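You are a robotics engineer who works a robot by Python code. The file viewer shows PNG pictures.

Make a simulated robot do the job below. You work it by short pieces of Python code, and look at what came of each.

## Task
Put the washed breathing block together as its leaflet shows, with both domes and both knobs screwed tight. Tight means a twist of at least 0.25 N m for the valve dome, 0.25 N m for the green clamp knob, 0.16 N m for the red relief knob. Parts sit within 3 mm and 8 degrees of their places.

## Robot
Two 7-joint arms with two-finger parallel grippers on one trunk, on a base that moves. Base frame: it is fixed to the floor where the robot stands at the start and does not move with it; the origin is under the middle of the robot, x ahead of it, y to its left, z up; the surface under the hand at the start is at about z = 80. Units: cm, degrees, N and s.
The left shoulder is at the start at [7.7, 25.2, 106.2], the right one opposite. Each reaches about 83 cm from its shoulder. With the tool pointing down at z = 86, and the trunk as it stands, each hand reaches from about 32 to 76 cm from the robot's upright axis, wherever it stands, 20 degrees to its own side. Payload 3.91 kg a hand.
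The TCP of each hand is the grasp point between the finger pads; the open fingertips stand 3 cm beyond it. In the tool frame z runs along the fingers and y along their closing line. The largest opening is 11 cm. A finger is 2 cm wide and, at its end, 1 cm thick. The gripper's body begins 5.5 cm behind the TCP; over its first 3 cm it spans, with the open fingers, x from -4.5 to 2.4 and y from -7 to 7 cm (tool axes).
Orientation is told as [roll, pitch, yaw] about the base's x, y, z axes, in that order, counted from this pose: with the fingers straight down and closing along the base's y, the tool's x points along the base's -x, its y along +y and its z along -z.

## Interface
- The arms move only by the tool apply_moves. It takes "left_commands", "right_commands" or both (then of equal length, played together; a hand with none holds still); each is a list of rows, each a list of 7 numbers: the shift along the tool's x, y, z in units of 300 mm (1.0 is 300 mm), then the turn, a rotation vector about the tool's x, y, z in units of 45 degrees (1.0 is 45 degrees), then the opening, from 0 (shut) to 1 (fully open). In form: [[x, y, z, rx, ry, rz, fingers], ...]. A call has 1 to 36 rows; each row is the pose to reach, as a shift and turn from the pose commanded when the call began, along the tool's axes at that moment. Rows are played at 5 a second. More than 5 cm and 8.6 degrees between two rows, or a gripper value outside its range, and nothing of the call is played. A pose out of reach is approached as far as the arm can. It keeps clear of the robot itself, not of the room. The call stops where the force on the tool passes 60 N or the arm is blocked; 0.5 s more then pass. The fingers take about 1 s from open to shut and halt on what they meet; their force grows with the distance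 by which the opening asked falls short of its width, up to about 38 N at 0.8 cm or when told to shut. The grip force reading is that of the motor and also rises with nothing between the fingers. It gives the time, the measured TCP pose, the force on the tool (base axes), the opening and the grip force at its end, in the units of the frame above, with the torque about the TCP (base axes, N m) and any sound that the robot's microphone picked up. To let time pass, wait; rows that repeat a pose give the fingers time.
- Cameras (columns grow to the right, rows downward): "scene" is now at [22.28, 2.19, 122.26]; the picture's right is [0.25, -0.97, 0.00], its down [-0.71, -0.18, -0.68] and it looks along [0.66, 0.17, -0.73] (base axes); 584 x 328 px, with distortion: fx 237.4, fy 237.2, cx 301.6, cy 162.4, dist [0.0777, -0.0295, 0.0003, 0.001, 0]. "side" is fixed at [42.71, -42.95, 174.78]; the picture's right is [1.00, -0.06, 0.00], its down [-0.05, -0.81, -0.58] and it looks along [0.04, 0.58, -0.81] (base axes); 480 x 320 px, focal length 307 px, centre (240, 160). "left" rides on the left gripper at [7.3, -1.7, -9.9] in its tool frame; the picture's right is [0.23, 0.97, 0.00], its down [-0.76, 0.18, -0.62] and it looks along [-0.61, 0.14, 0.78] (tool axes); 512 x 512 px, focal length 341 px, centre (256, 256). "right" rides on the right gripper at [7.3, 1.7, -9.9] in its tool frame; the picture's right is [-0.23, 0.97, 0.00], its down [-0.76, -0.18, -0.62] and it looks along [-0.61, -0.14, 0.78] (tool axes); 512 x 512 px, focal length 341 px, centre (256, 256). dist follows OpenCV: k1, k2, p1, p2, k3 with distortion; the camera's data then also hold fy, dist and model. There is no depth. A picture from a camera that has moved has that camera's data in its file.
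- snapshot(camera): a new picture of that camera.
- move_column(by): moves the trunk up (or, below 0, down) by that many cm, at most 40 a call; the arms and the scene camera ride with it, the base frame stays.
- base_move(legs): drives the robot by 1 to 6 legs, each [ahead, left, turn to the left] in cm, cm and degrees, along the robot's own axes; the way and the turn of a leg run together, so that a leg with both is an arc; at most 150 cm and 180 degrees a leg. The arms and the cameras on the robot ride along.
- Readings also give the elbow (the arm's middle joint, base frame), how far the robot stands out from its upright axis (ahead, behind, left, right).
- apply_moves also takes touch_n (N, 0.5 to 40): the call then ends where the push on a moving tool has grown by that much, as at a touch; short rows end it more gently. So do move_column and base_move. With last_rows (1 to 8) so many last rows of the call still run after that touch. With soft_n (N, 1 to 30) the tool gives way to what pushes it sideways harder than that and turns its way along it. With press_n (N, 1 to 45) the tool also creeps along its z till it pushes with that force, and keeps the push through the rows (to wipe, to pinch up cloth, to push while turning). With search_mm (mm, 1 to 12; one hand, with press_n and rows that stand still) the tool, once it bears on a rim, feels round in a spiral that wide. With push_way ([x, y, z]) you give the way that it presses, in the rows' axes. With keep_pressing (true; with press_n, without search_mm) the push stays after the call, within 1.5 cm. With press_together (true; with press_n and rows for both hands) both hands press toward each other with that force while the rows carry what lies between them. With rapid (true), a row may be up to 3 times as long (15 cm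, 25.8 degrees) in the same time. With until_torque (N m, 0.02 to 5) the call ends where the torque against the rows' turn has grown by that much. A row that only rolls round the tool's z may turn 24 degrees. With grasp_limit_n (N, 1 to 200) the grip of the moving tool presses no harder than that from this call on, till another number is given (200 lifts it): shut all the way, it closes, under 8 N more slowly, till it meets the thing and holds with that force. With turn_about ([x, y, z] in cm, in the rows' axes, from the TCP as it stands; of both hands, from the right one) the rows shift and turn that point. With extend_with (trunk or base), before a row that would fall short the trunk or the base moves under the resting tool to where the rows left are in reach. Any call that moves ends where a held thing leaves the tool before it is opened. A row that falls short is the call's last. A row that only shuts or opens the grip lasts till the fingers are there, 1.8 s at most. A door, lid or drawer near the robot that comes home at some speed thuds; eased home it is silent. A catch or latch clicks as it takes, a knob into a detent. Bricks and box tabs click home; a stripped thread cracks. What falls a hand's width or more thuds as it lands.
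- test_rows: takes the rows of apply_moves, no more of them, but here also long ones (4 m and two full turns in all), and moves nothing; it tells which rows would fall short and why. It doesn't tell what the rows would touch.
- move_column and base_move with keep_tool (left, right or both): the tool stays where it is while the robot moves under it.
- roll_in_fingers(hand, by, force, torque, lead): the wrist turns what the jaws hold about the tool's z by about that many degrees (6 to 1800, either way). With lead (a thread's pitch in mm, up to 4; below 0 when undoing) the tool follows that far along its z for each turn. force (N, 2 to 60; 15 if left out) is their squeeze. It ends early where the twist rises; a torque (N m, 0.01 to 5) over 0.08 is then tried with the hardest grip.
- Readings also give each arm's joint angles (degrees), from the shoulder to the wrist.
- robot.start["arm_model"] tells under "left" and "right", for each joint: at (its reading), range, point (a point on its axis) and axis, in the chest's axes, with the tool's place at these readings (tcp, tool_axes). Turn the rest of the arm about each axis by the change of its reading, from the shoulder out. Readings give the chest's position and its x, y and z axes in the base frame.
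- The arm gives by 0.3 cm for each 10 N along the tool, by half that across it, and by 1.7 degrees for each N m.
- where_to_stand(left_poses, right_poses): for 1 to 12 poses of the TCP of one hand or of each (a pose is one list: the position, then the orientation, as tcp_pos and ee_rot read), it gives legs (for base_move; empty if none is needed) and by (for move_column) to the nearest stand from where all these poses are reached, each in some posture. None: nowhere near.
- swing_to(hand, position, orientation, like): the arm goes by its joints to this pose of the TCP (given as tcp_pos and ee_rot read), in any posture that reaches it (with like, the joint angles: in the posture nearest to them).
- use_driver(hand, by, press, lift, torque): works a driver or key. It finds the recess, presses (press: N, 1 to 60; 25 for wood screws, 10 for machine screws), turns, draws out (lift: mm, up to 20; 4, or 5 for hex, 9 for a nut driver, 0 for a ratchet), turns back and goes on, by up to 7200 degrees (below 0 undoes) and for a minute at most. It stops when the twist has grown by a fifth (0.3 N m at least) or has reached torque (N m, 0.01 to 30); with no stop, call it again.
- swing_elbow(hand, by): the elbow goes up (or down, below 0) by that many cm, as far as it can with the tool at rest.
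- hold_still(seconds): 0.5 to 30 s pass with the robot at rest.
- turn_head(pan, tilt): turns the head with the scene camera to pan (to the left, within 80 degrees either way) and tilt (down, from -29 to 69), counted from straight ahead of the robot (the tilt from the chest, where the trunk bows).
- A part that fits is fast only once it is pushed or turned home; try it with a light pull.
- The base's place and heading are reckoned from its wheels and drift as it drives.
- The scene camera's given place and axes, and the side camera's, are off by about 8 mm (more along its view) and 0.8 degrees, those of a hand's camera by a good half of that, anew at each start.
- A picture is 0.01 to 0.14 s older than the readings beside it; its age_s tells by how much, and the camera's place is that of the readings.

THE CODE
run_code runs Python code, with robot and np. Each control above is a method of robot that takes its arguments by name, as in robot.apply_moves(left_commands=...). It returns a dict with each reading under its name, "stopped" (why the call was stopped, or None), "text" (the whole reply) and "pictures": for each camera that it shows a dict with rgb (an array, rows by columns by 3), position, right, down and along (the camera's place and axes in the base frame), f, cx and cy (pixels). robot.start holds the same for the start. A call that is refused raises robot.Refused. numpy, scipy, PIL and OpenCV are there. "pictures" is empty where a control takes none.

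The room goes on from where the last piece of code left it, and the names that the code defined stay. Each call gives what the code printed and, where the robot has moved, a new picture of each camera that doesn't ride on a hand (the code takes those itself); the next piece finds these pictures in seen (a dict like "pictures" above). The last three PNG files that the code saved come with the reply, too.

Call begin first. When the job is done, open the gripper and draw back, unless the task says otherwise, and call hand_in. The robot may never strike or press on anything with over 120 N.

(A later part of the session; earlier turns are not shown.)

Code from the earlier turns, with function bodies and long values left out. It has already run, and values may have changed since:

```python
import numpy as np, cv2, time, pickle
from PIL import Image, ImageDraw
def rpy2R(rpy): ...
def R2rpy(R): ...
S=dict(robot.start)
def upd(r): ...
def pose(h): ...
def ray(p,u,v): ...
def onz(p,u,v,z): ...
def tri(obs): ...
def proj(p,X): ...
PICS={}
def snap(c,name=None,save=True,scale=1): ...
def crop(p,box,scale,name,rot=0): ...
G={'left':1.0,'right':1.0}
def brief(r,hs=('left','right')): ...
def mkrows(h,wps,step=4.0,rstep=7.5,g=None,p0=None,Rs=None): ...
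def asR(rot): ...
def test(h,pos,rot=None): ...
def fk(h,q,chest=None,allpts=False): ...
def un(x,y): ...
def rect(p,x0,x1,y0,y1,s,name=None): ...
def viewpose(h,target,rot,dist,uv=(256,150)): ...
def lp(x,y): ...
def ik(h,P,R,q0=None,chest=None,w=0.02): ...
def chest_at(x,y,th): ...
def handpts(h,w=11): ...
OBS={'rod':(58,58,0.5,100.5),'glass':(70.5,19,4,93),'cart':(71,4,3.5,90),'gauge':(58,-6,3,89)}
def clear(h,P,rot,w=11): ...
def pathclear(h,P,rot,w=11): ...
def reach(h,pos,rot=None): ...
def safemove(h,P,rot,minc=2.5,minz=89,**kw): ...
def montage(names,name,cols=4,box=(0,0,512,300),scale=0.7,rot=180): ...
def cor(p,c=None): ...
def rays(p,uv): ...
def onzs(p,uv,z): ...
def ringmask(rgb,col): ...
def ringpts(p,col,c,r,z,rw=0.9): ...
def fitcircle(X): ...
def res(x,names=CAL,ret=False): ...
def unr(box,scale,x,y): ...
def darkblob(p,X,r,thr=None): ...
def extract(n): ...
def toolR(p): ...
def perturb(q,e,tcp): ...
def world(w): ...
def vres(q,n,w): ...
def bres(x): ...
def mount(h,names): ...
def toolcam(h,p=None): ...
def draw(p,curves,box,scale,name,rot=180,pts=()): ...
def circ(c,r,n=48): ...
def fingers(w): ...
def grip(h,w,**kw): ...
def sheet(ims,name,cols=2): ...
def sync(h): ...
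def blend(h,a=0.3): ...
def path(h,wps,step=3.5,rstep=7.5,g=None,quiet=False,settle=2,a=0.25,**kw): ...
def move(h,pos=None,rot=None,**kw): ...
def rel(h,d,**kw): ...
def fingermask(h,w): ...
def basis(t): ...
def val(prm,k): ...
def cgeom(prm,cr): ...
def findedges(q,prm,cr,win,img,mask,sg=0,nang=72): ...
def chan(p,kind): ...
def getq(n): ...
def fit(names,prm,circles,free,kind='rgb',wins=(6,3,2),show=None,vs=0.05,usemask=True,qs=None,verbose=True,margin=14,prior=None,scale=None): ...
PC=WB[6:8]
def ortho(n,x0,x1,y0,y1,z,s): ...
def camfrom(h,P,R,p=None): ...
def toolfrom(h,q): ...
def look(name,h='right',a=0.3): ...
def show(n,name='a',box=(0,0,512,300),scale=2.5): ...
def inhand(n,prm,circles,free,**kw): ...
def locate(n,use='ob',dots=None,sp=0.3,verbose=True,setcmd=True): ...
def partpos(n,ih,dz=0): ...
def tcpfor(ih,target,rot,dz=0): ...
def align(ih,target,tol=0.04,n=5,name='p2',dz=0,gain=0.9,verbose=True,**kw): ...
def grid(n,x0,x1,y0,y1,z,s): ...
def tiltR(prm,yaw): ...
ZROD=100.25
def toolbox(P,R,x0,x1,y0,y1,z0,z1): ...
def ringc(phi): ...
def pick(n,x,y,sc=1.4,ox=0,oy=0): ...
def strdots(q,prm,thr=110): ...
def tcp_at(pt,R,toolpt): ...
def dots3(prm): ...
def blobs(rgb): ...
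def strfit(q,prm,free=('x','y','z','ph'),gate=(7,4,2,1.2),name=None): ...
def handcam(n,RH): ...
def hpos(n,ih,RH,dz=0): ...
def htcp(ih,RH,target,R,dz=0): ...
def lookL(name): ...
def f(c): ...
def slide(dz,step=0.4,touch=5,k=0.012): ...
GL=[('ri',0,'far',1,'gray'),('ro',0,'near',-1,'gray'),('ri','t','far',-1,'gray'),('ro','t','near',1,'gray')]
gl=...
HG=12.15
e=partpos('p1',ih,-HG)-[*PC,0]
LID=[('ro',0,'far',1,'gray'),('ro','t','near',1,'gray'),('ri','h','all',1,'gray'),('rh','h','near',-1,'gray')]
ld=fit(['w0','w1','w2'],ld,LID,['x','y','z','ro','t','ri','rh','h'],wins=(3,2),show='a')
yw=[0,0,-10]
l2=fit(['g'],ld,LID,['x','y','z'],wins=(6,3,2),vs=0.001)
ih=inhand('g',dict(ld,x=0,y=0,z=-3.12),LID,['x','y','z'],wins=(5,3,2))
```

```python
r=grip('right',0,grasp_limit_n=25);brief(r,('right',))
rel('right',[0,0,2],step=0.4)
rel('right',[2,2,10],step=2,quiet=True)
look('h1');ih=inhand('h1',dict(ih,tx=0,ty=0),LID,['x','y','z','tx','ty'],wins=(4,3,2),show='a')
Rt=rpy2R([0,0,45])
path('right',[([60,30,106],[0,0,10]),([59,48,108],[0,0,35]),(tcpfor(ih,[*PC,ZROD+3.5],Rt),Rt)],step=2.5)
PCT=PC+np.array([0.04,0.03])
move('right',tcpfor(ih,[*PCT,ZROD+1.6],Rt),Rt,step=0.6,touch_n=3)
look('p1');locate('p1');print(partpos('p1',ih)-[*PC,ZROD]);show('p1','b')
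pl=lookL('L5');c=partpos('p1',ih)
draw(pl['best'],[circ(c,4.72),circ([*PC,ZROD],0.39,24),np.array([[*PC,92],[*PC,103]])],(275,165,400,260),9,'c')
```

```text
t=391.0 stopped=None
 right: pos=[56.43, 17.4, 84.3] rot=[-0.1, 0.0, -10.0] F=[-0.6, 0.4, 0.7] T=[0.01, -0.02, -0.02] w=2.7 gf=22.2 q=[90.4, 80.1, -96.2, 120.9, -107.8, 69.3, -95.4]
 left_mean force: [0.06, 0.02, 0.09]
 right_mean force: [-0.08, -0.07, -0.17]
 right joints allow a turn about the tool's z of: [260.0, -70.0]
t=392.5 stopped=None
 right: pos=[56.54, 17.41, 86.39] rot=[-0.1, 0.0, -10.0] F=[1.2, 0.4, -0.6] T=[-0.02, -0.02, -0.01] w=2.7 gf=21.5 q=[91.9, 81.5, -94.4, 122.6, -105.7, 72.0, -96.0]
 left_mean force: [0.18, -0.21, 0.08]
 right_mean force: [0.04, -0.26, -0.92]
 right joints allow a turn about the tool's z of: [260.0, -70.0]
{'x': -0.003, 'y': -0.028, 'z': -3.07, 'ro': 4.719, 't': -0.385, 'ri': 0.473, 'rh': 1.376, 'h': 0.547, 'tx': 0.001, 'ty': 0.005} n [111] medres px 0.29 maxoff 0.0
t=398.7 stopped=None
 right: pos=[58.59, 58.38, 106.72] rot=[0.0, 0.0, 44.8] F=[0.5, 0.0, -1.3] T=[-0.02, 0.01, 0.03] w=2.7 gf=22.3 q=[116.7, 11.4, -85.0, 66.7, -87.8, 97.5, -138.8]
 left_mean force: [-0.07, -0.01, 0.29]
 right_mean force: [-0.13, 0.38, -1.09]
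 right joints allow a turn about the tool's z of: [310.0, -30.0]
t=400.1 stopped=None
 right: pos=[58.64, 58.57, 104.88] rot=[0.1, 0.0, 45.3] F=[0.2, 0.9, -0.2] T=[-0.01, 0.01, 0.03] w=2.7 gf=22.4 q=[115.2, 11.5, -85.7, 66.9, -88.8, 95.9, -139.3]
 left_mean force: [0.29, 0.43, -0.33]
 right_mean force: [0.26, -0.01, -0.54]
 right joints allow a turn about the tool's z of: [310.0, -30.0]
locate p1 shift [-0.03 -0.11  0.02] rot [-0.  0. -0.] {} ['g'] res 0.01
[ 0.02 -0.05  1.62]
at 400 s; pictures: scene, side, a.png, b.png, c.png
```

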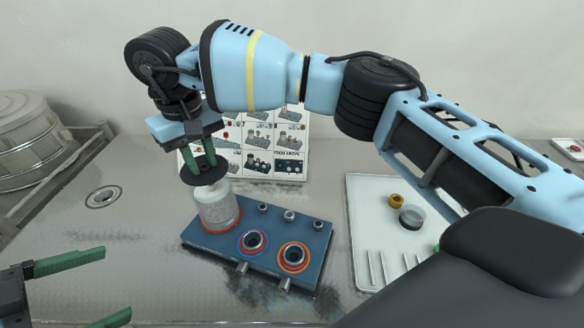

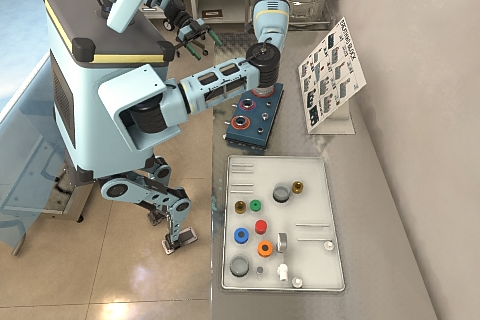

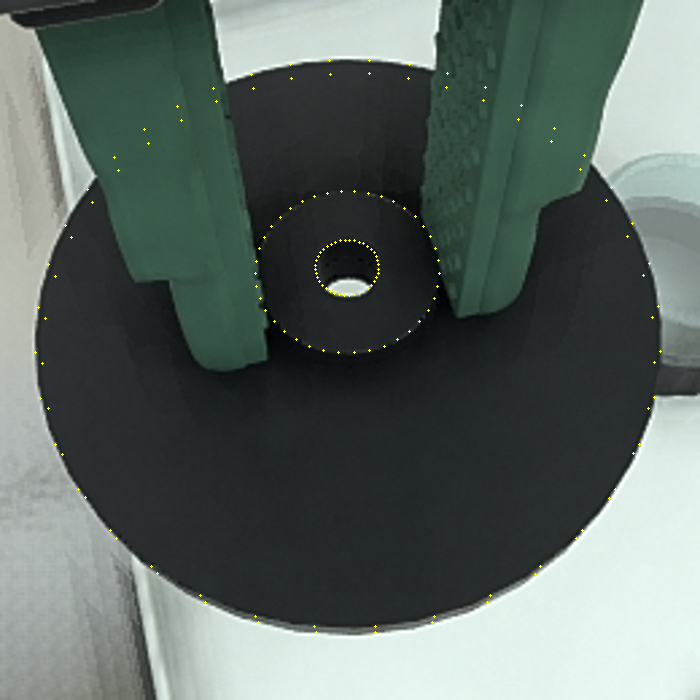

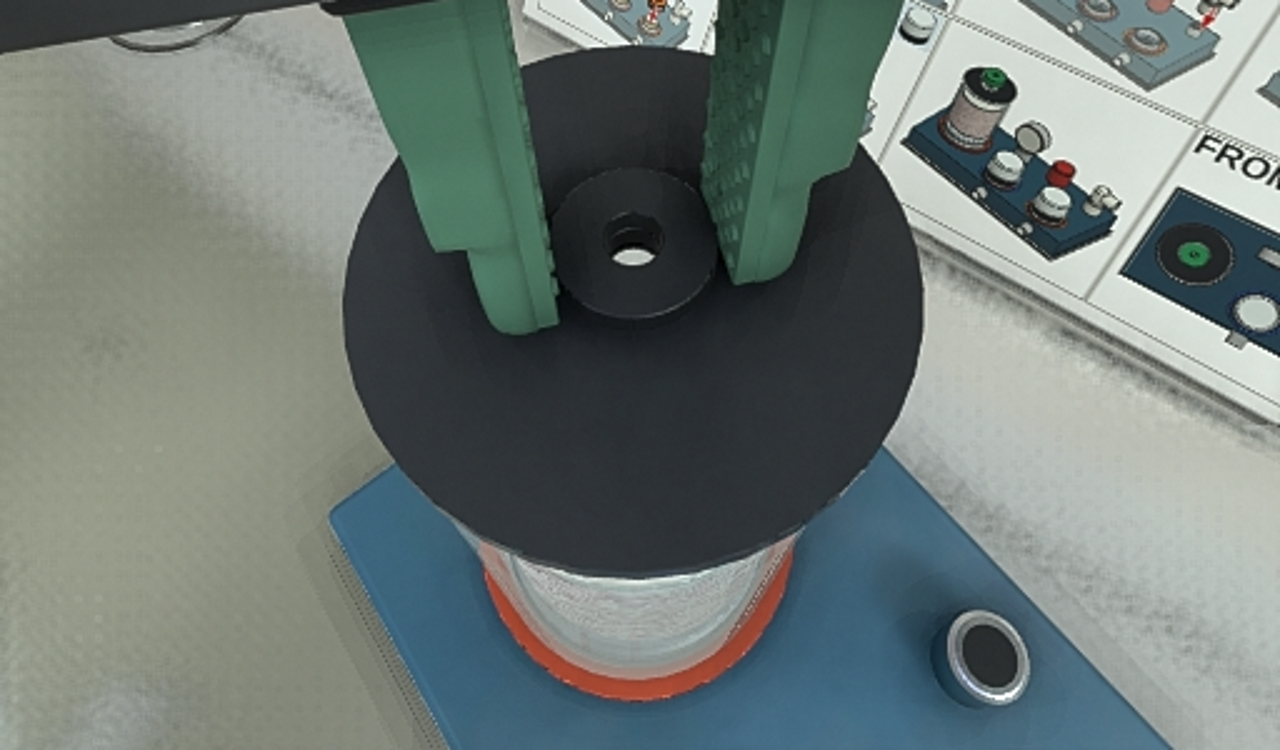

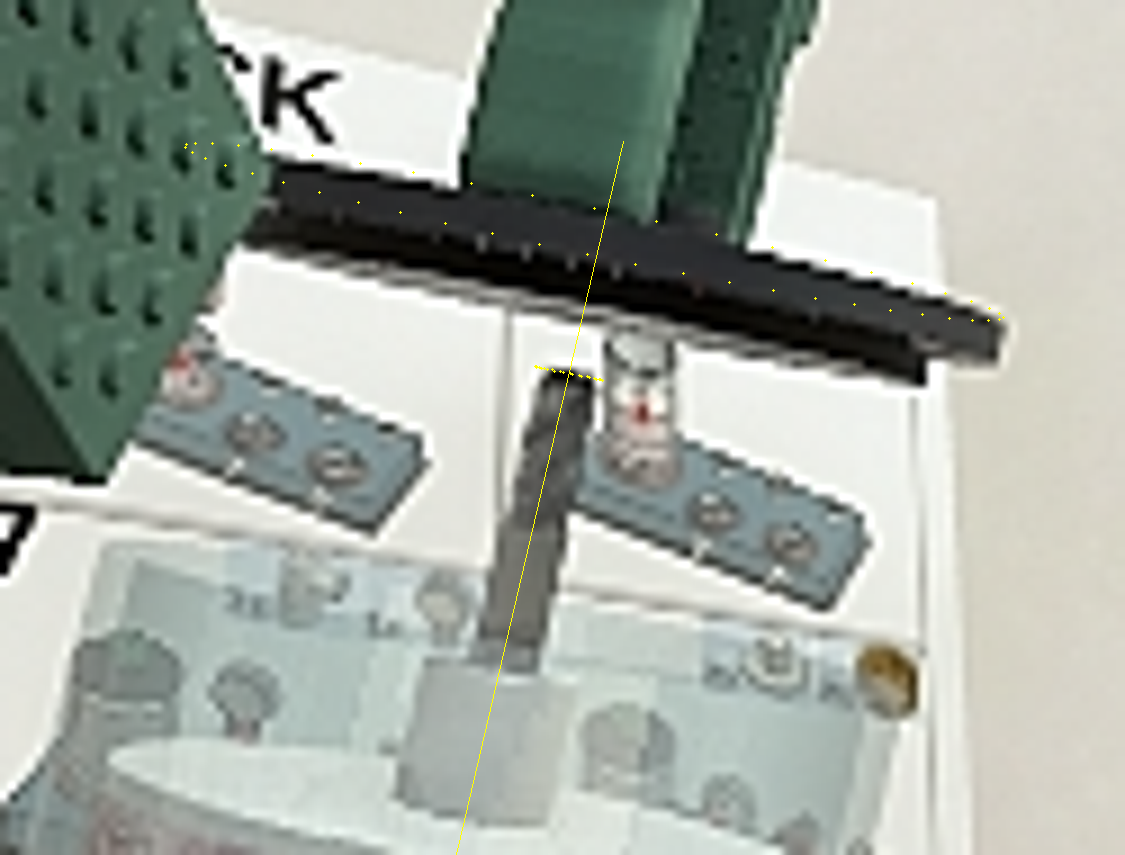

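```python
rel('right',[0.02,0.07,0],quiet=True,a=0)
r=slide(-2.8,step=0.15,touch=3)
look('p1',a=0);locate('p1');e=partpos('p1',ih)-[*PC,0];print(e)
if not r['stopped']:
    rel('right',[-e[0]*.7-0.02,-e[1]*.7,0],quiet=True,a=0)
    r=rel('right',[0,0,-1.4],step=0.1,touch_n=4,a=0)
look('p1',a=0);locate('p1');print(partpos('p1',ih)-[*PC,0]);show('p1','b')
lookL('L5');show('L5','c',box=(275,145,420,260),scale=7)
```

```text
t=405.4 stopped=None
 right: pos=[58.64, 58.54, 102.18] rot=[0.1, 0.0, 45.3] F=[-0.2, 0.2, -0.9] T=[0.04, 0.01, -0.01] w=2.7 gf=22.3 q=[112.8, 11.7, -86.8, 67.5, -90.3, 93.5, -139.1]
 left_mean force: [0.11, -0.2, 0.0]
 right_mean force: [-0.01, -0.04, -0.87]
 right joints allow a turn about the tool's z of: [310.0, -30.0]
locate p1 shift [-0.05  0.01 -0.02] rot [ 0.  0. -0.] {} ['g'] res 0.01
[-0.01  0.03 99.05]
t=409.5 stopped=stopped in row 14 (right hand): the force on the tool changed by as much as was asked; the commanded pose now lies on the row's line, as far along as the tool got
 right: pos=[58.61, 58.74, 101.15] rot=[0.0, 0.0, 45.3] F=[0.0, 0.3, 0.4] T=[-0.03, -0.04, 0.01] w=2.7 gf=21.6 q=[111.9, 11.7, -87.2, 67.7, -90.9, 92.7, -139.0]
 right joints allow a turn about the tool's z of: [310.0, -30.0]
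 stopped in row 14 (right hand): the force on the tool changed by as much as was asked; the commanded pose now lies on the row's line, as far along as the tool got
locate p1 shift [-0.05 -0.19  0.03] rot [-0.    0.   -0.01] {} ['g'] res 0.01
[-0.02  0.07 98.11]
at 409 s; pictures: scene, side, b.png, c.png
```

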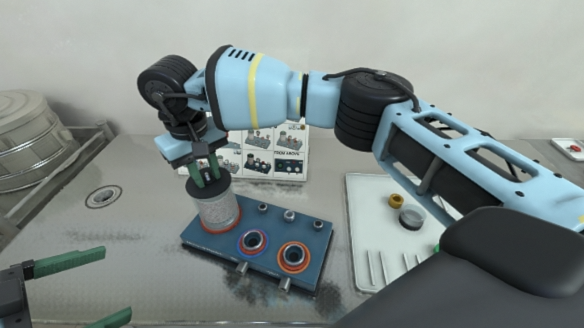

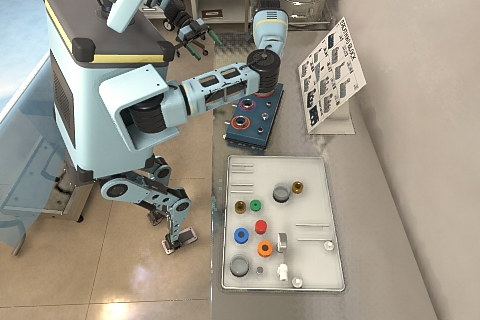

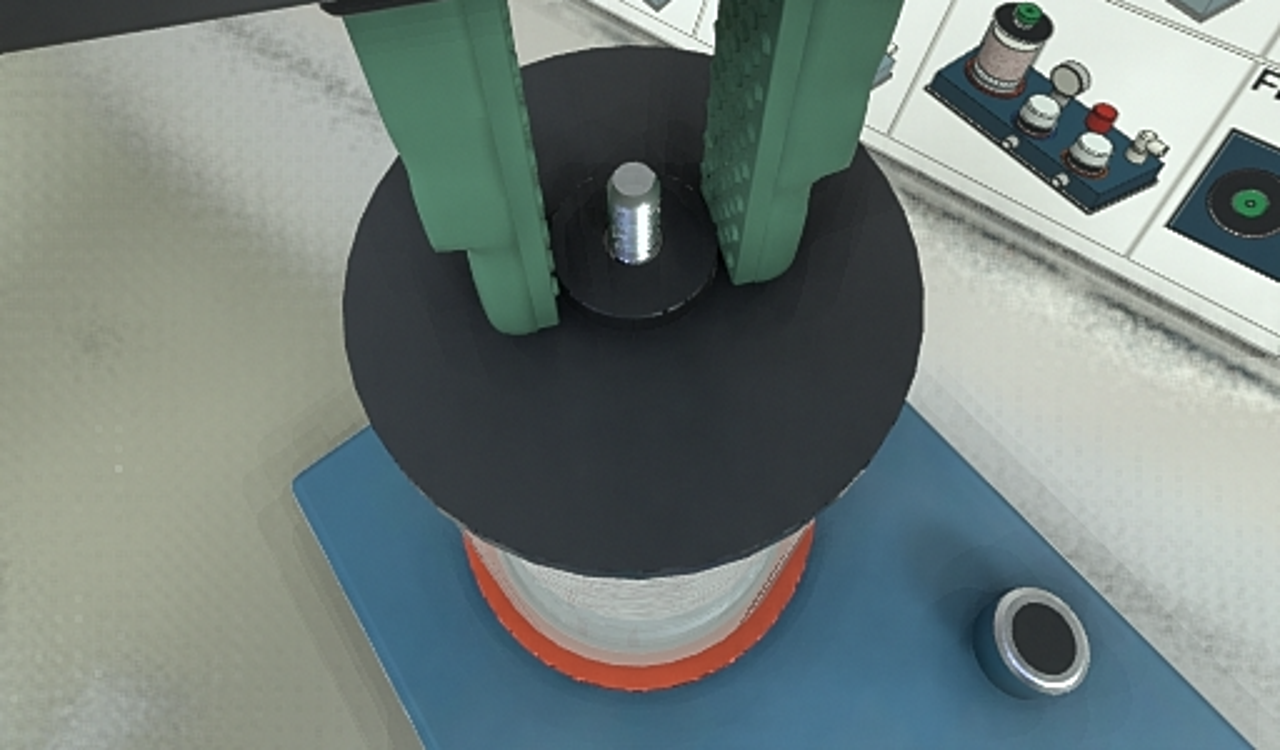

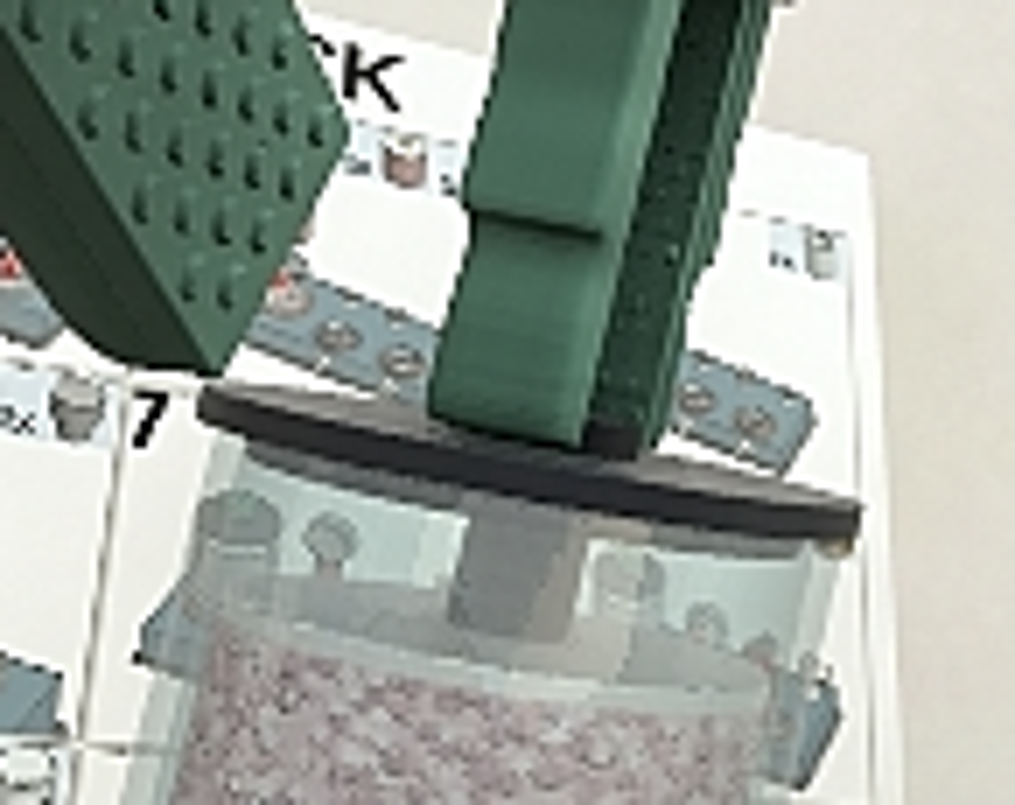

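```python
rel('right',[0,0,-0.04],quiet=True,a=0)
grip('right',5)
rel('right',[0,0,7],step=2,quiet=True)
look('k7');locate('k7');ls=fit(['k7'],dict(ld,x=PC[0],y=PC[1],z=98.05),[('ro',0,'far',1,'gray'),('ro','t','near',1,'gray')],['x','y','z'],wins=(4,2),vs=0.001)
OBS['rod']=(58.6,58.5,4.8,103);del OBS['glass'],OBS['cart']
path('right',[([58,38,107],[0,0,20]),([58,16,98],[0,0,-10]),([52,5,92],[0,0,-20])],g=7/11,quiet=True);look('w0')
move('right',[51.5,5,91],[0,0,-90],quiet=True);look('w1')
move('right',[52,9,89],[0,-35,-95],quiet=True);look('w2')
montage(['k7','w0','w1','w2'],'a',cols=2,scale=1.4);print(S['chest position'],S['right_joint angles'])
```

```text
locate k7 shift [-0.02 -0.03  0.  ] rot [-0.  0. -0.] {} ['g'] res 0.0
{'x': 58.511, 'y': 58.526, 'z': 98.143, 'ro': 4.719, 't': -0.385, 'ri': 0.473, 'rh': 1.376, 'h': 0.547} n [63] medres px 0.11 maxoff 0.0
[8.66, 35.5, 119.38] [94.7, 78.7, -100.8, 128.0, -111.1, 106.0, -1.5]
at 421 s; pictures: scene, side, a.png
```

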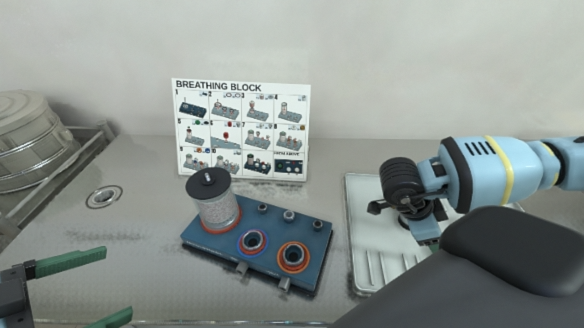

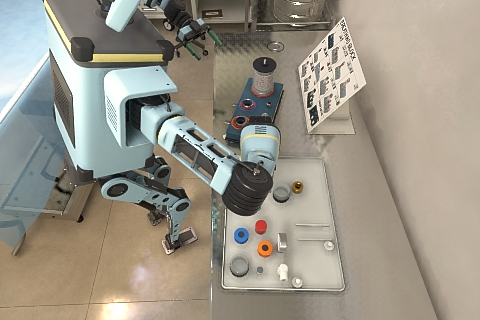

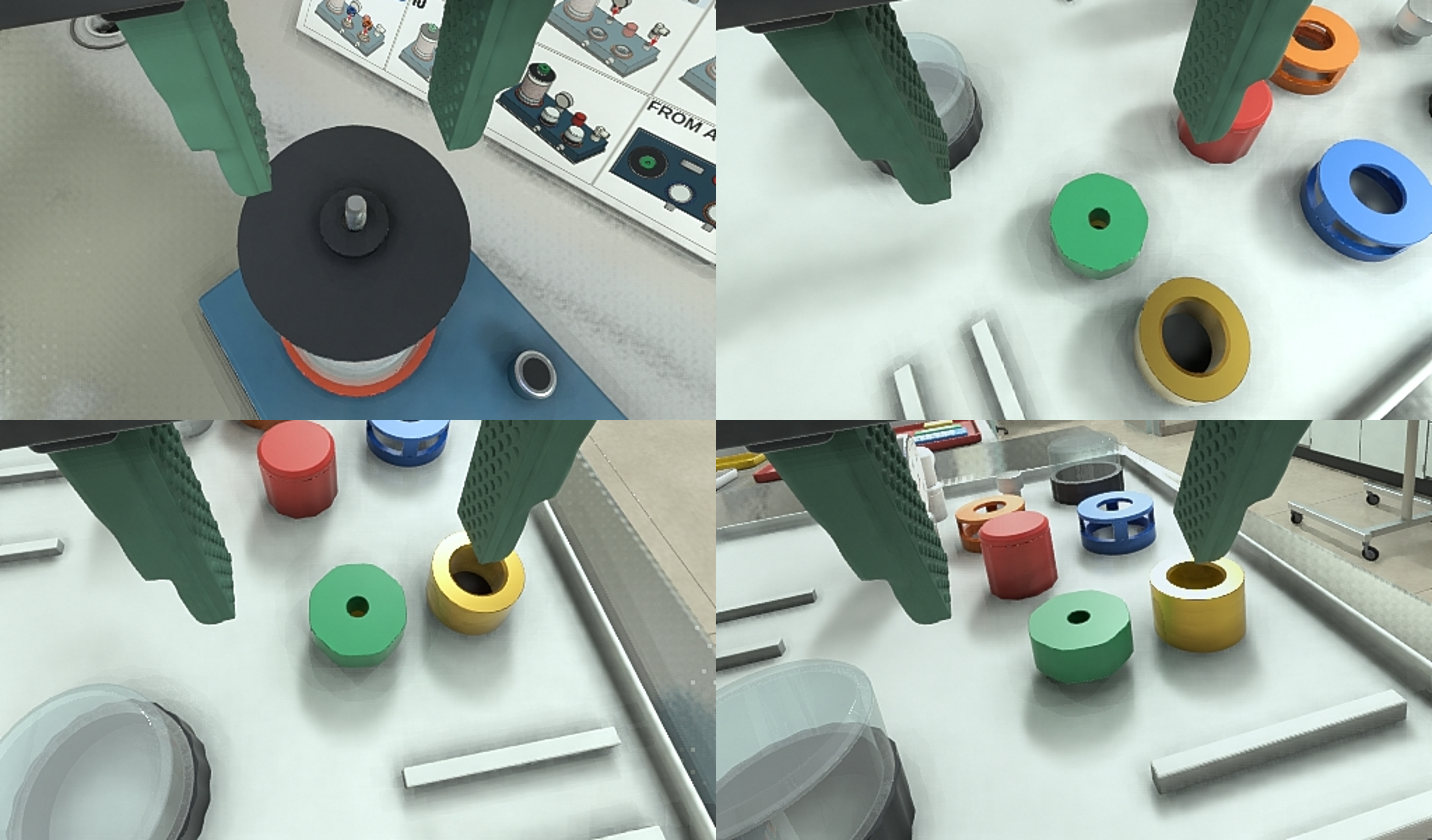

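```python
g0=tri([pick('w0',1099,218,ox=716),pick('w1',357,606,oy=420),pick('w2',1078,617,ox=716,oy=420)]);print(g0)
gk=fit(['w0','w1','w2'],dict(x=g0[0][0],y=g0[0][1],z=g0[0][2],ri=0.43),[('ri',0,'all',1,'gray')],['x','y','z','ri'],wins=(3,2))
def toportho(n,c,r,s=100):
    im=ortho(n,c['x']-r,c['x']+r,c['y']-r,c['y']+r,c['z'],s);d=ImageDraw.Draw(im)
    for rr in(1.8,2.0): d.ellipse([(r-rr)*s,(r-rr)*s,(r+rr)*s,(r+rr)*s],outline=(255,0,255))
    return im
sheet([toportho(n,gk,2.8,80) for n in('w0','w1','w2')],'a',3)
crop(PICS['L3'],(20,25,100,75),10,'b',rot=180)
```

```text
(array([51.27,  4.14, 82.65]), [0.1, 0.06, 0.05])
{'x': 51.235, 'y': 4.139, 'z': 82.632, 'ri': 0.44} n [72, 72, 72] medres px 0.08 maxoff 0.09
at 421 s; pictures: a.png, b.png
```

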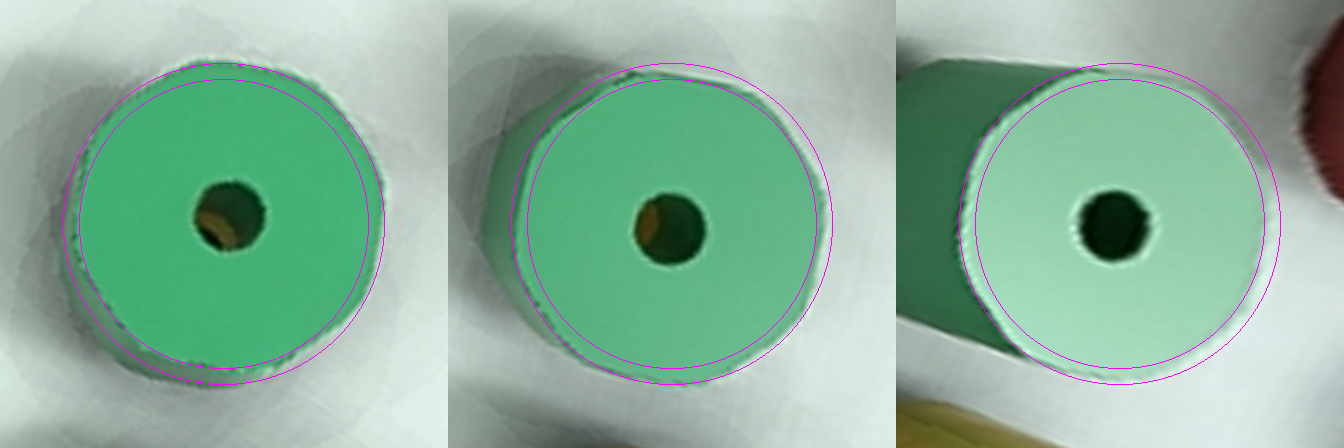

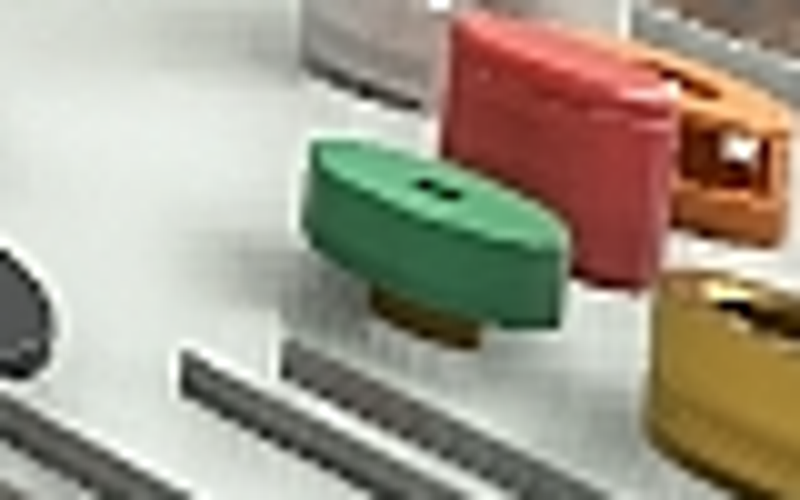

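```python
GK=[('ri',0,'all',1,'gray'),('ro',0,'far',-1,'green')];gk['ro']=1.92
yw=[0,0,0]
path('right',[([52,6,92],[0,0,-50]),([gk['x'],gk['y'],90],yw)],g=5.2/11,quiet=True)
move('right',[gk['x'],gk['y'],86.8],yw,step=1,quiet=True)
look('g');g2=fit(['g'],gk,GK,['x','y'],wins=(6,3,2),vs=0.001)
move('right',[g2['x'],g2['y'],gk['z']+3-1.25],yw,step=0.3,touch_n=3,a=0)
look('g',a=0);ih=inhand('g',dict(gk,x=0,y=0,z=-1.75),GK,['x','y','z'],wins=(5,3,2),prior={'z':0.08});show('g','b')
```

```text
{'x': 51.247, 'y': 4.12, 'z': 82.632, 'ri': 0.44, 'ro': 1.92} n [114] medres px 0.15 maxoff 0.0
t=428.6 stopped=None
 right: pos=[51.17, 4.11, 84.37] rot=[0.2, -0.1, -0.2] F=[-0.8, -0.8, -0.3] T=[0.03, 0.0, -0.01] w=5.21 gf=0.1 q=[95.2, 104.7, -108.4, 127.6, -109.1, 60.8, -122.2]
 left_mean force: [0.62, 0.03, -0.41]
 right_mean force: [0.25, 0.32, -0.08]
 right joints allow a turn about the tool's z of: [300.0, -50.0]
{'x': 0.009, 'y': 0.008, 'z': -1.831, 'ri': 0.44, 'ro': 1.92} n [113] medres px 0.22 maxoff 0.0
at 429 s; pictures: scene, side, b.png
```

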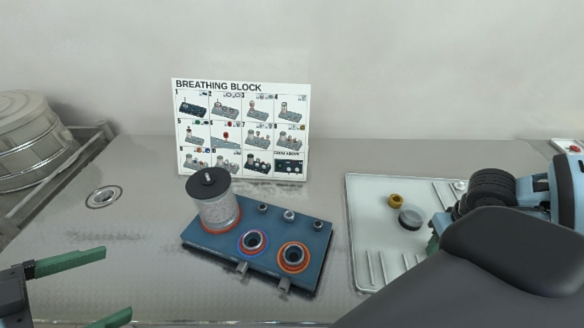

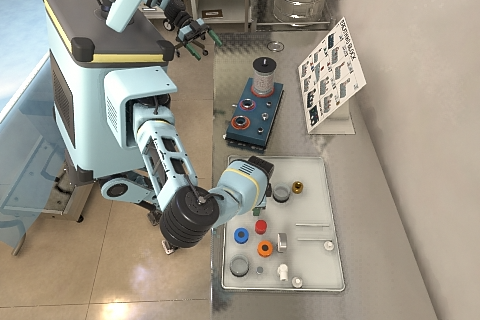

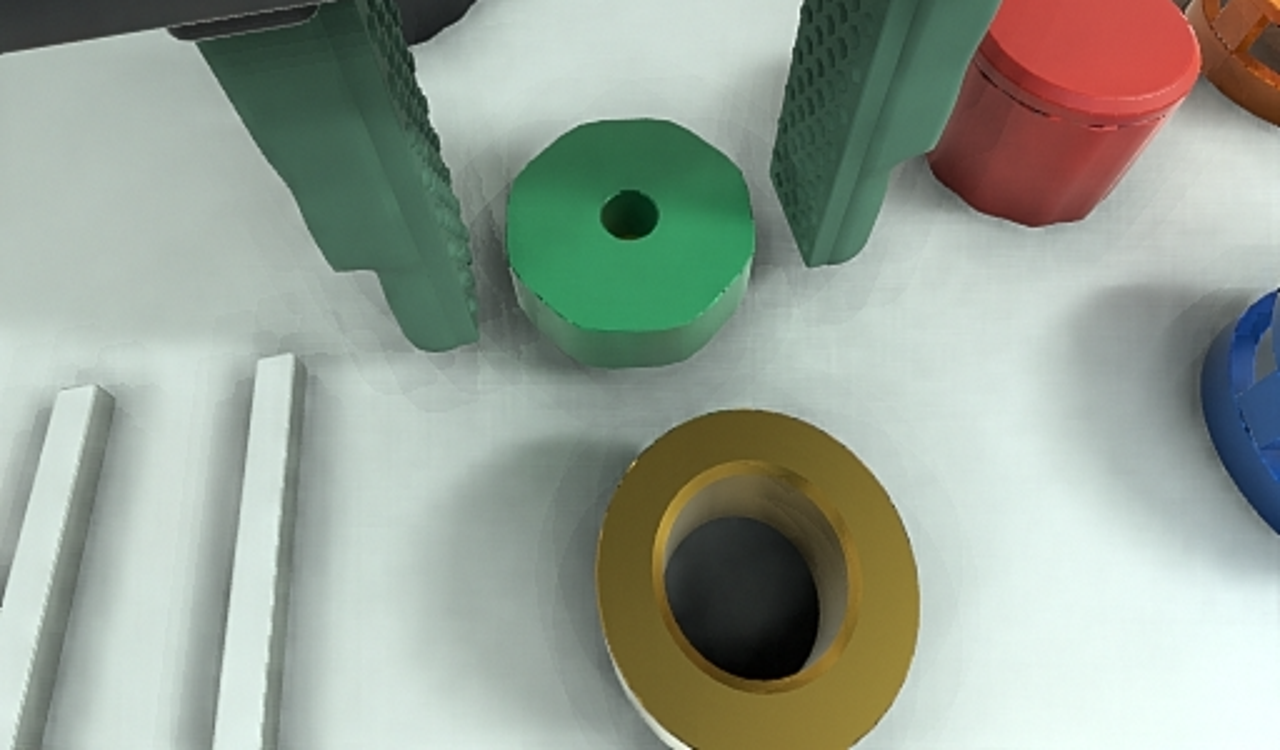

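```python
move('right',None,[0,0,-13],quiet=True,a=0)
r=grip('right',0,grasp_limit_n=20);brief(r,('right',))
rel('right',[0,0,3],step=0.6,quiet=True)
rel('right',[5,4,9],step=2,quiet=True)
look('h1');ih=inhand('h1',dict(ih,x=0,y=0),GK[:1],['x','y','z'],wins=(4,3,2),prior={'z':0.03},show='a',margin=60)
Rt=rpy2R([0,0,62]);HK=2.25
path('right',[([60,30,106],[0,0,10]),([59,48,108],[0,0,45]),(tcpfor(ih,[*PC,ZROD+HK+2.5],Rt),Rt)],step=2.5)
move('right',tcpfor(ih,[*PCT,ZROD+HK+0.6],Rt),Rt,step=0.6,touch_n=3)
look('p1');locate('p1');print(partpos('p1',ih,-HK)-[*PC,ZROD]);show('p1','b')
pl=lookL('L5');c=partpos('p1',ih,-HK)
draw(pl['best'],[circ(c,0.9,24),circ([*PC,ZROD],0.39,24),np.array([[*PC,92],[*PC,103]])],(300,190,375,260),13,'c')
```

```text
t=430.9 stopped=None
 right: pos=[51.2, 4.15, 84.4] rot=[0.0, 0.0, -12.9] F=[0.5, -0.7, 0.0] T=[-0.03, 0.04, -0.01] w=3.89 gf=18.2 q=[94.9, 104.6, -108.3, 127.5, -109.2, 60.6, -109.4]
 left_mean force: [0.0, -0.08, -0.19]
 right_mean force: [0.01, -0.15, -0.05]
 right joints allow a turn about the tool's z of: [280.0, -60.0]
{'x': 0.016, 'y': -0.039, 'z': -1.827, 'ri': 0.44, 'ro': 1.92} n [71] medres px 0.2 maxoff 0.0
t=439.5 stopped=None
 right: pos=[58.7, 58.55, 106.52] rot=[0.0, 0.0, 61.9] F=[0.8, -0.2, -0.6] T=[0.04, -0.01, 0.02] w=3.89 gf=18.0 q=[115.7, 11.0, -83.6, 66.0, -89.3, 98.2, -156.2]
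 left_mean force: [0.34, -0.03, -0.01]
 right_mean force: [0.22, 0.36, 0.04]
 right joints allow a turn about the tool's z of: [330.0, -10.0]
t=440.9 stopped=None
 right: pos=[58.61, 58.56, 104.77] rot=[0.0, 0.0, 61.9] F=[-0.1, -0.1, 0.0] T=[0.01, 0.0, -0.05] w=3.89 gf=17.9 q=[114.2, 11.3, -84.2, 66.7, -90.2, 96.7, -155.9]
 left_mean force: [-0.2, -0.45, -0.31]
 right_mean force: [-0.37, 0.21, -0.55]
 right joints allow a turn about the tool's z of: [330.0, -10.0]
locate p1 shift [0. 0. 0.] rot [0. 0. 0.] {} [] res None
[0.08 0.06 0.54]
at 441 s; pictures: scene, side, a.png, b.png, c.png
```

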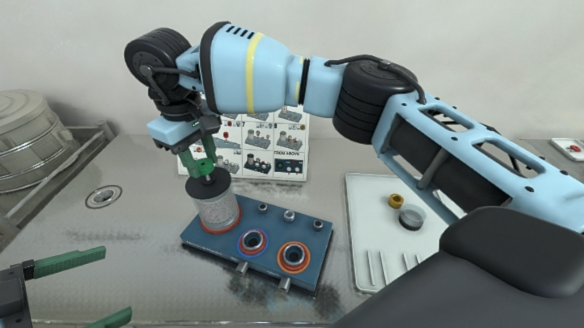

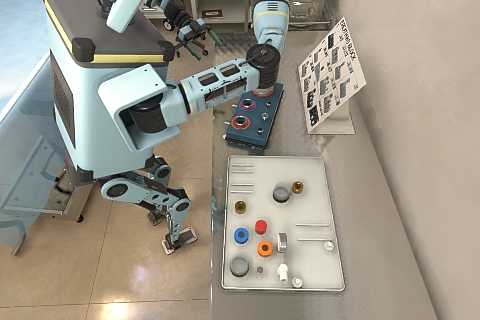

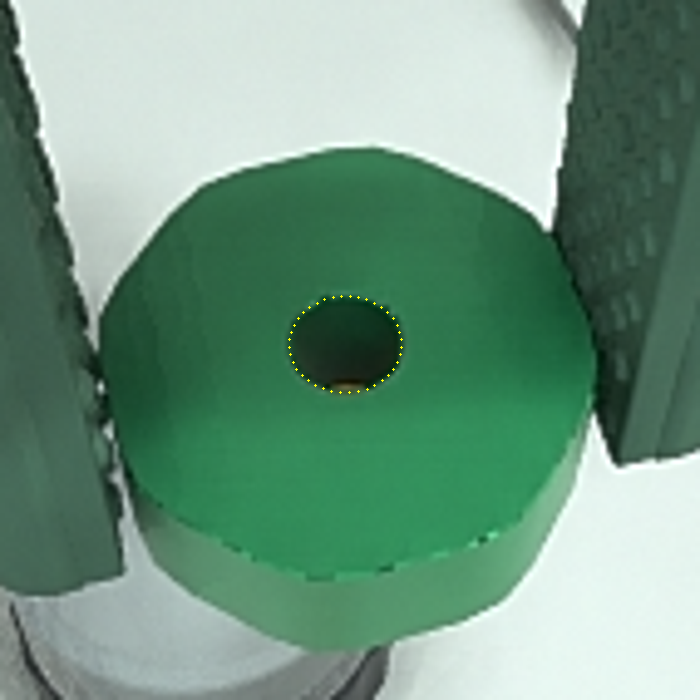

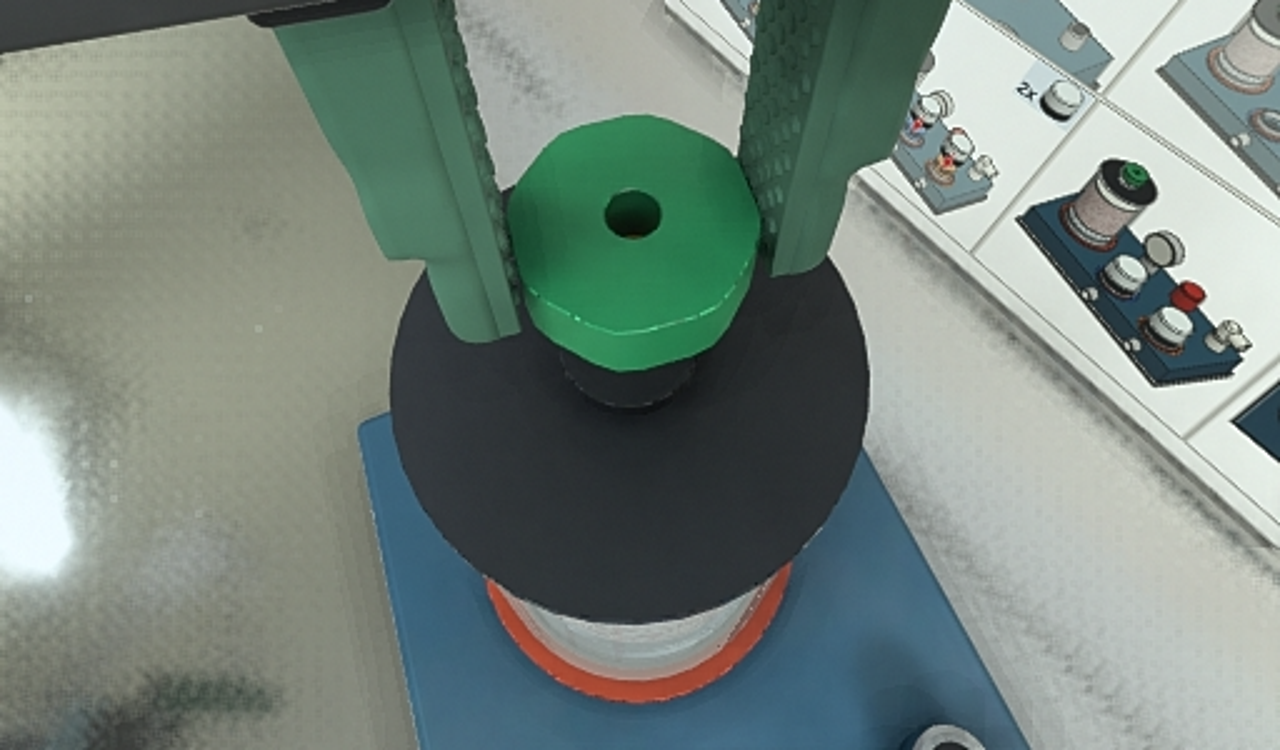

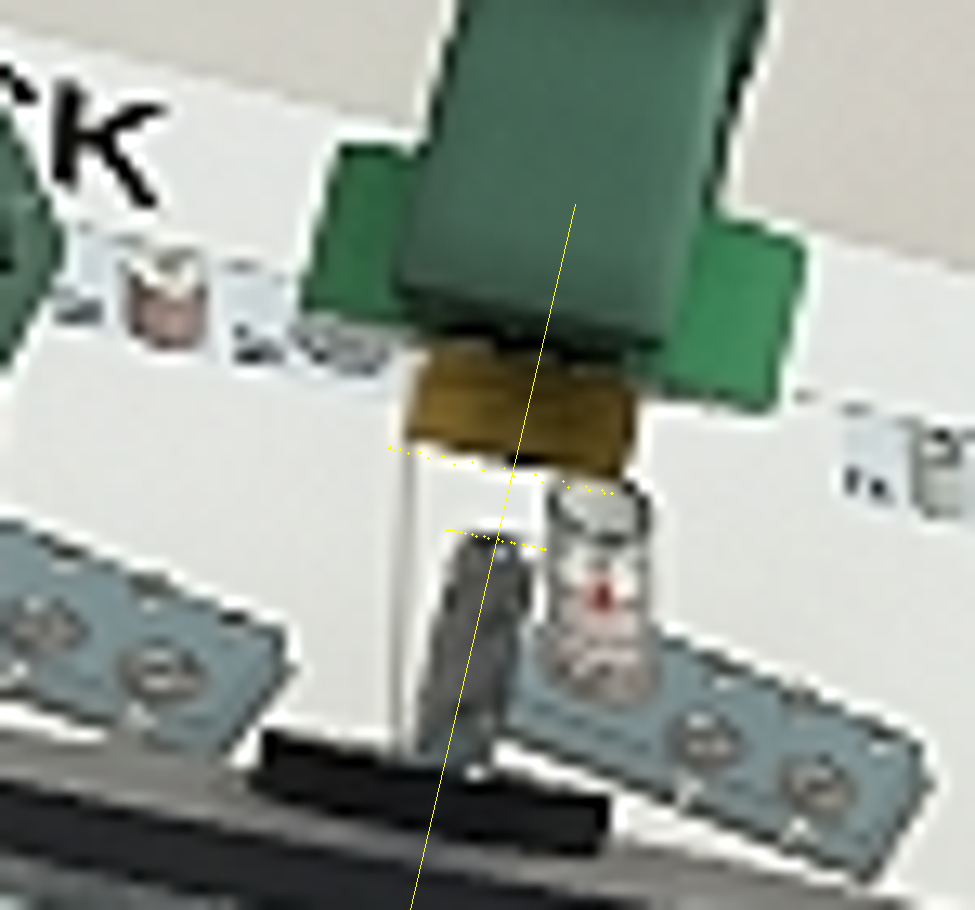

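```python
l3=fit(['p1'],ls,[('ro',0,'far',1,'gray'),('ro','t','near',1,'gray')],['x','y','z'],wins=(4,2),vs=0.001)
d=np.array([l3['x']-ls['x'],l3['y']-ls['y']]);e=partpos('p1',ih,-HK)[:2]-d-PCT;print('offset',d,e)
lat=np.array([np.cos(np.radians(-28)),np.sin(np.radians(-28))]);c=-(e@lat)*lat;print(c)
if np.linalg.norm(c)>0.03: rel('right',[*c,0],quiet=True,a=0)
r=rel('right',[0,0,-1.6],step=0.08,touch_n=2.5,a=0)
look('p1',a=0);print(partpos('p1',ih,-HK)-[*PC,ZROD])
lookL('L5');show('L5','c',box=(300,180,375,250),scale=13)
```

```text
{'x': 58.547, 'y': 58.538, 'z': 98.094, 'ro': 4.719, 't': -0.385, 'ri': 0.473, 'rh': 1.376, 'h': 0.547} n [39] medres px 0.12 maxoff 0.0
offset [0.04 0.01] [-0.    0.02]
[ 0.01 -0.  ]
t=445.5 stopped=None
 right: pos=[58.65, 58.63, 103.16] rot=[0.0, 0.0, 61.9] F=[-0.2, 0.9, 0.4] T=[0.0, -0.02, 0.02] w=3.89 gf=18.4 q=[112.8, 11.6, -84.9, 67.4, -91.0, 95.4, -155.7]
 left_mean force: [0.14, -0.24, 0.06]
 right_mean force: [-0.56, 0.15, -0.19]
 right joints allow a turn about the tool's z of: [320.0, -10.0]
[ 0.07  0.07 -1.06]
at 446 s; pictures: scene, side, c.png
```

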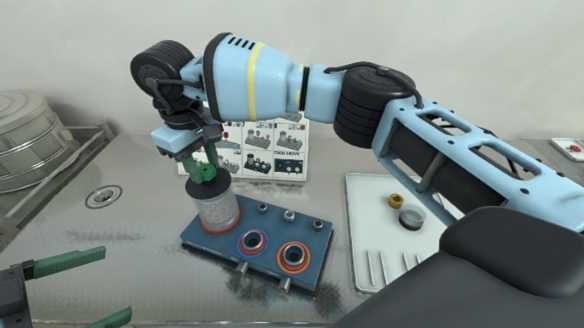

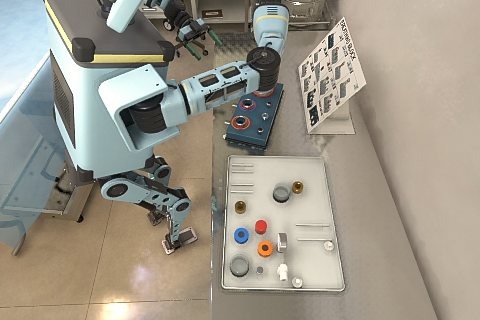

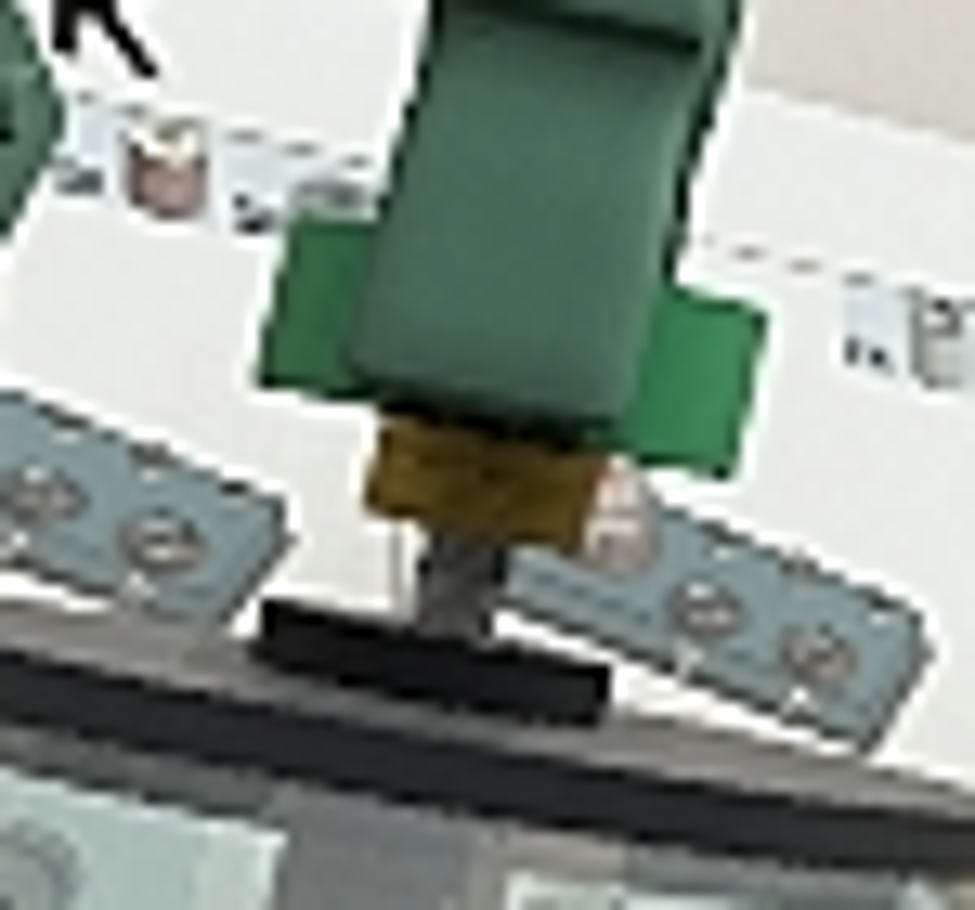

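```python
r=rel('right',[0,0,-0.7],step=0.05,touch_n=2.5,a=0)
look('p1',a=0);print(partpos('p1',ih,-HK)-[*PC,ZROD])
lookL('L5');show('L5','c',box=(300,180,375,250),scale=13)
```

```text
t=447.3 stopped=stopped in row 6 (right hand): the force on the tool changed by as much as was asked; the commanded pose now lies on the row's line, as far along as the tool got
 right: pos=[58.62, 58.53, 102.96] rot=[0.1, 0.0, 61.9] F=[-0.2, 0.0, -0.3] T=[0.01, 0.07, -0.01] w=3.89 gf=18.0 q=[112.5, 11.6, -84.9, 67.4, -91.1, 95.1, -155.6]
 right joints allow a turn about the tool's z of: [330.0, -10.0]
 stopped in row 6 (right hand): the force on the tool changed by as much as was asked; the commanded pose now lies on the row's line, as far along as the tool got
[ 0.05  0.07 -1.37]
at 447 s; pictures: scene, side, c.png
```

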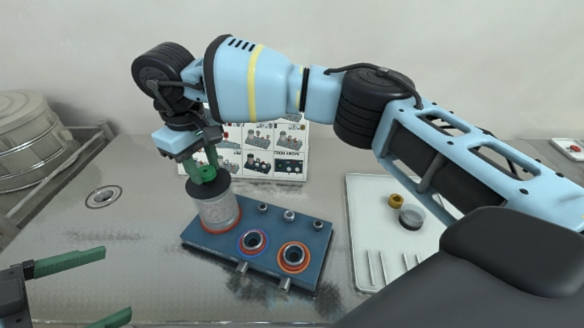

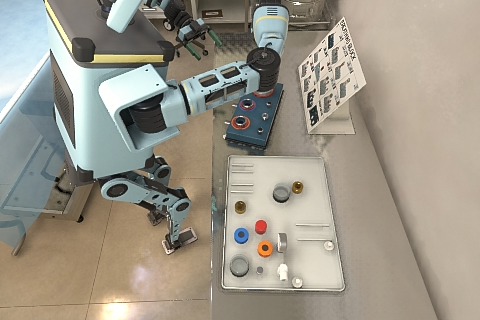

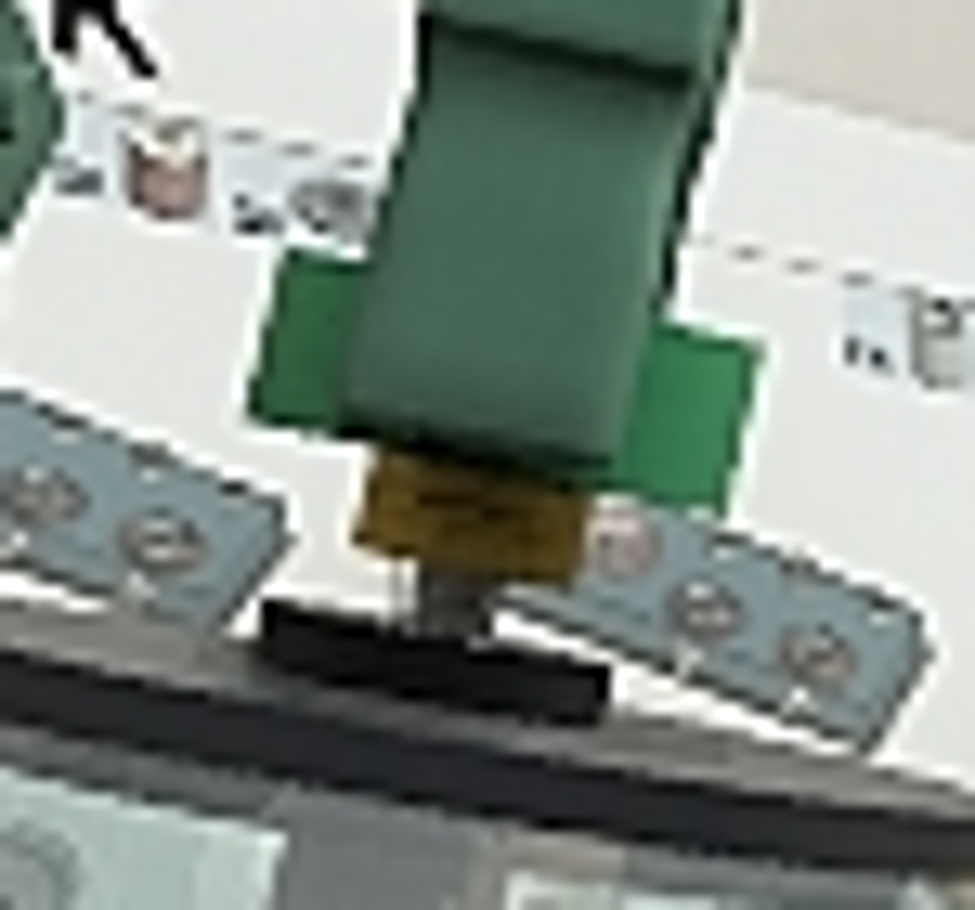

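```python
def turn(deg,per=10,lead=0,hold=2,h='right',**kw):
    n=int(np.ceil(abs(deg)/per));rows=[[0,0,lead/10*deg*i/n/360/30,0,0,deg*i/n/45,G[h]] for i in range(1,n+1)];rows+=[rows[-1]]*hold
    r=upd(robot.apply_moves(**{h+'_commands':rows},**kw));sync(h);brief(r,(h,));return r
r=turn(280,per=10,press_n=4,until_torque=0.15)
print(r['text'][-600:])
lookL('L5');show('L5','c',box=(300,180,375,250),scale=13)
```

```text
t=453.6 stopped=None
 right: pos=[58.61, 58.58, 102.75] rot=[0.1, -0.2, 141.9] F=[-2.2, 0.0, 4.4] T=[-0.05, 0.02, -0.01] w=3.89 gf=18.2 q=[110.3, 11.2, -81.3, 67.1, -94.3, 97.3, 123.9]
 left_mean force: [-0.1, -0.09, 0.38]
 right_mean force: [-3.12, -0.31, 3.28]
 right joints allow a turn about the tool's z of: [50.0, -290.0]
t_force: [-2.2, 0.0, 4.4]
right_mean force: [-3.12, -0.31, 3.28]
right_ft_torque: [-0.05, 0.02, -0.01]
right_gripper_width: 3.89
right_grip_force: 18.2
right_joint angles: [110.3, 11.2, -81.3, 67.1, -94.3, 97.3, 123.9]
right_elbow: [53.25, 28.31, 118.2]
right joints allow a turn about the tool's z of: [50.0, -290.0]
trunk travel left (down, up): [-44.3, 7.1]
robot x, y, heading: [6.14, 33.32, 30.4]
stands out: [64.0, 28.0, 59.7, 36.0]
chest position: [8.66, 35.34, 119.25]
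chest axes: [[0.8022, 0.4701, -0.3681], [-0.5057, 0.8627, -0.0001], [0.3175, 0.1862, 0.9298]]
head pan, tilt: [-29.9, 42.0]
at 454 s; pictures: scene, side, c.png
```

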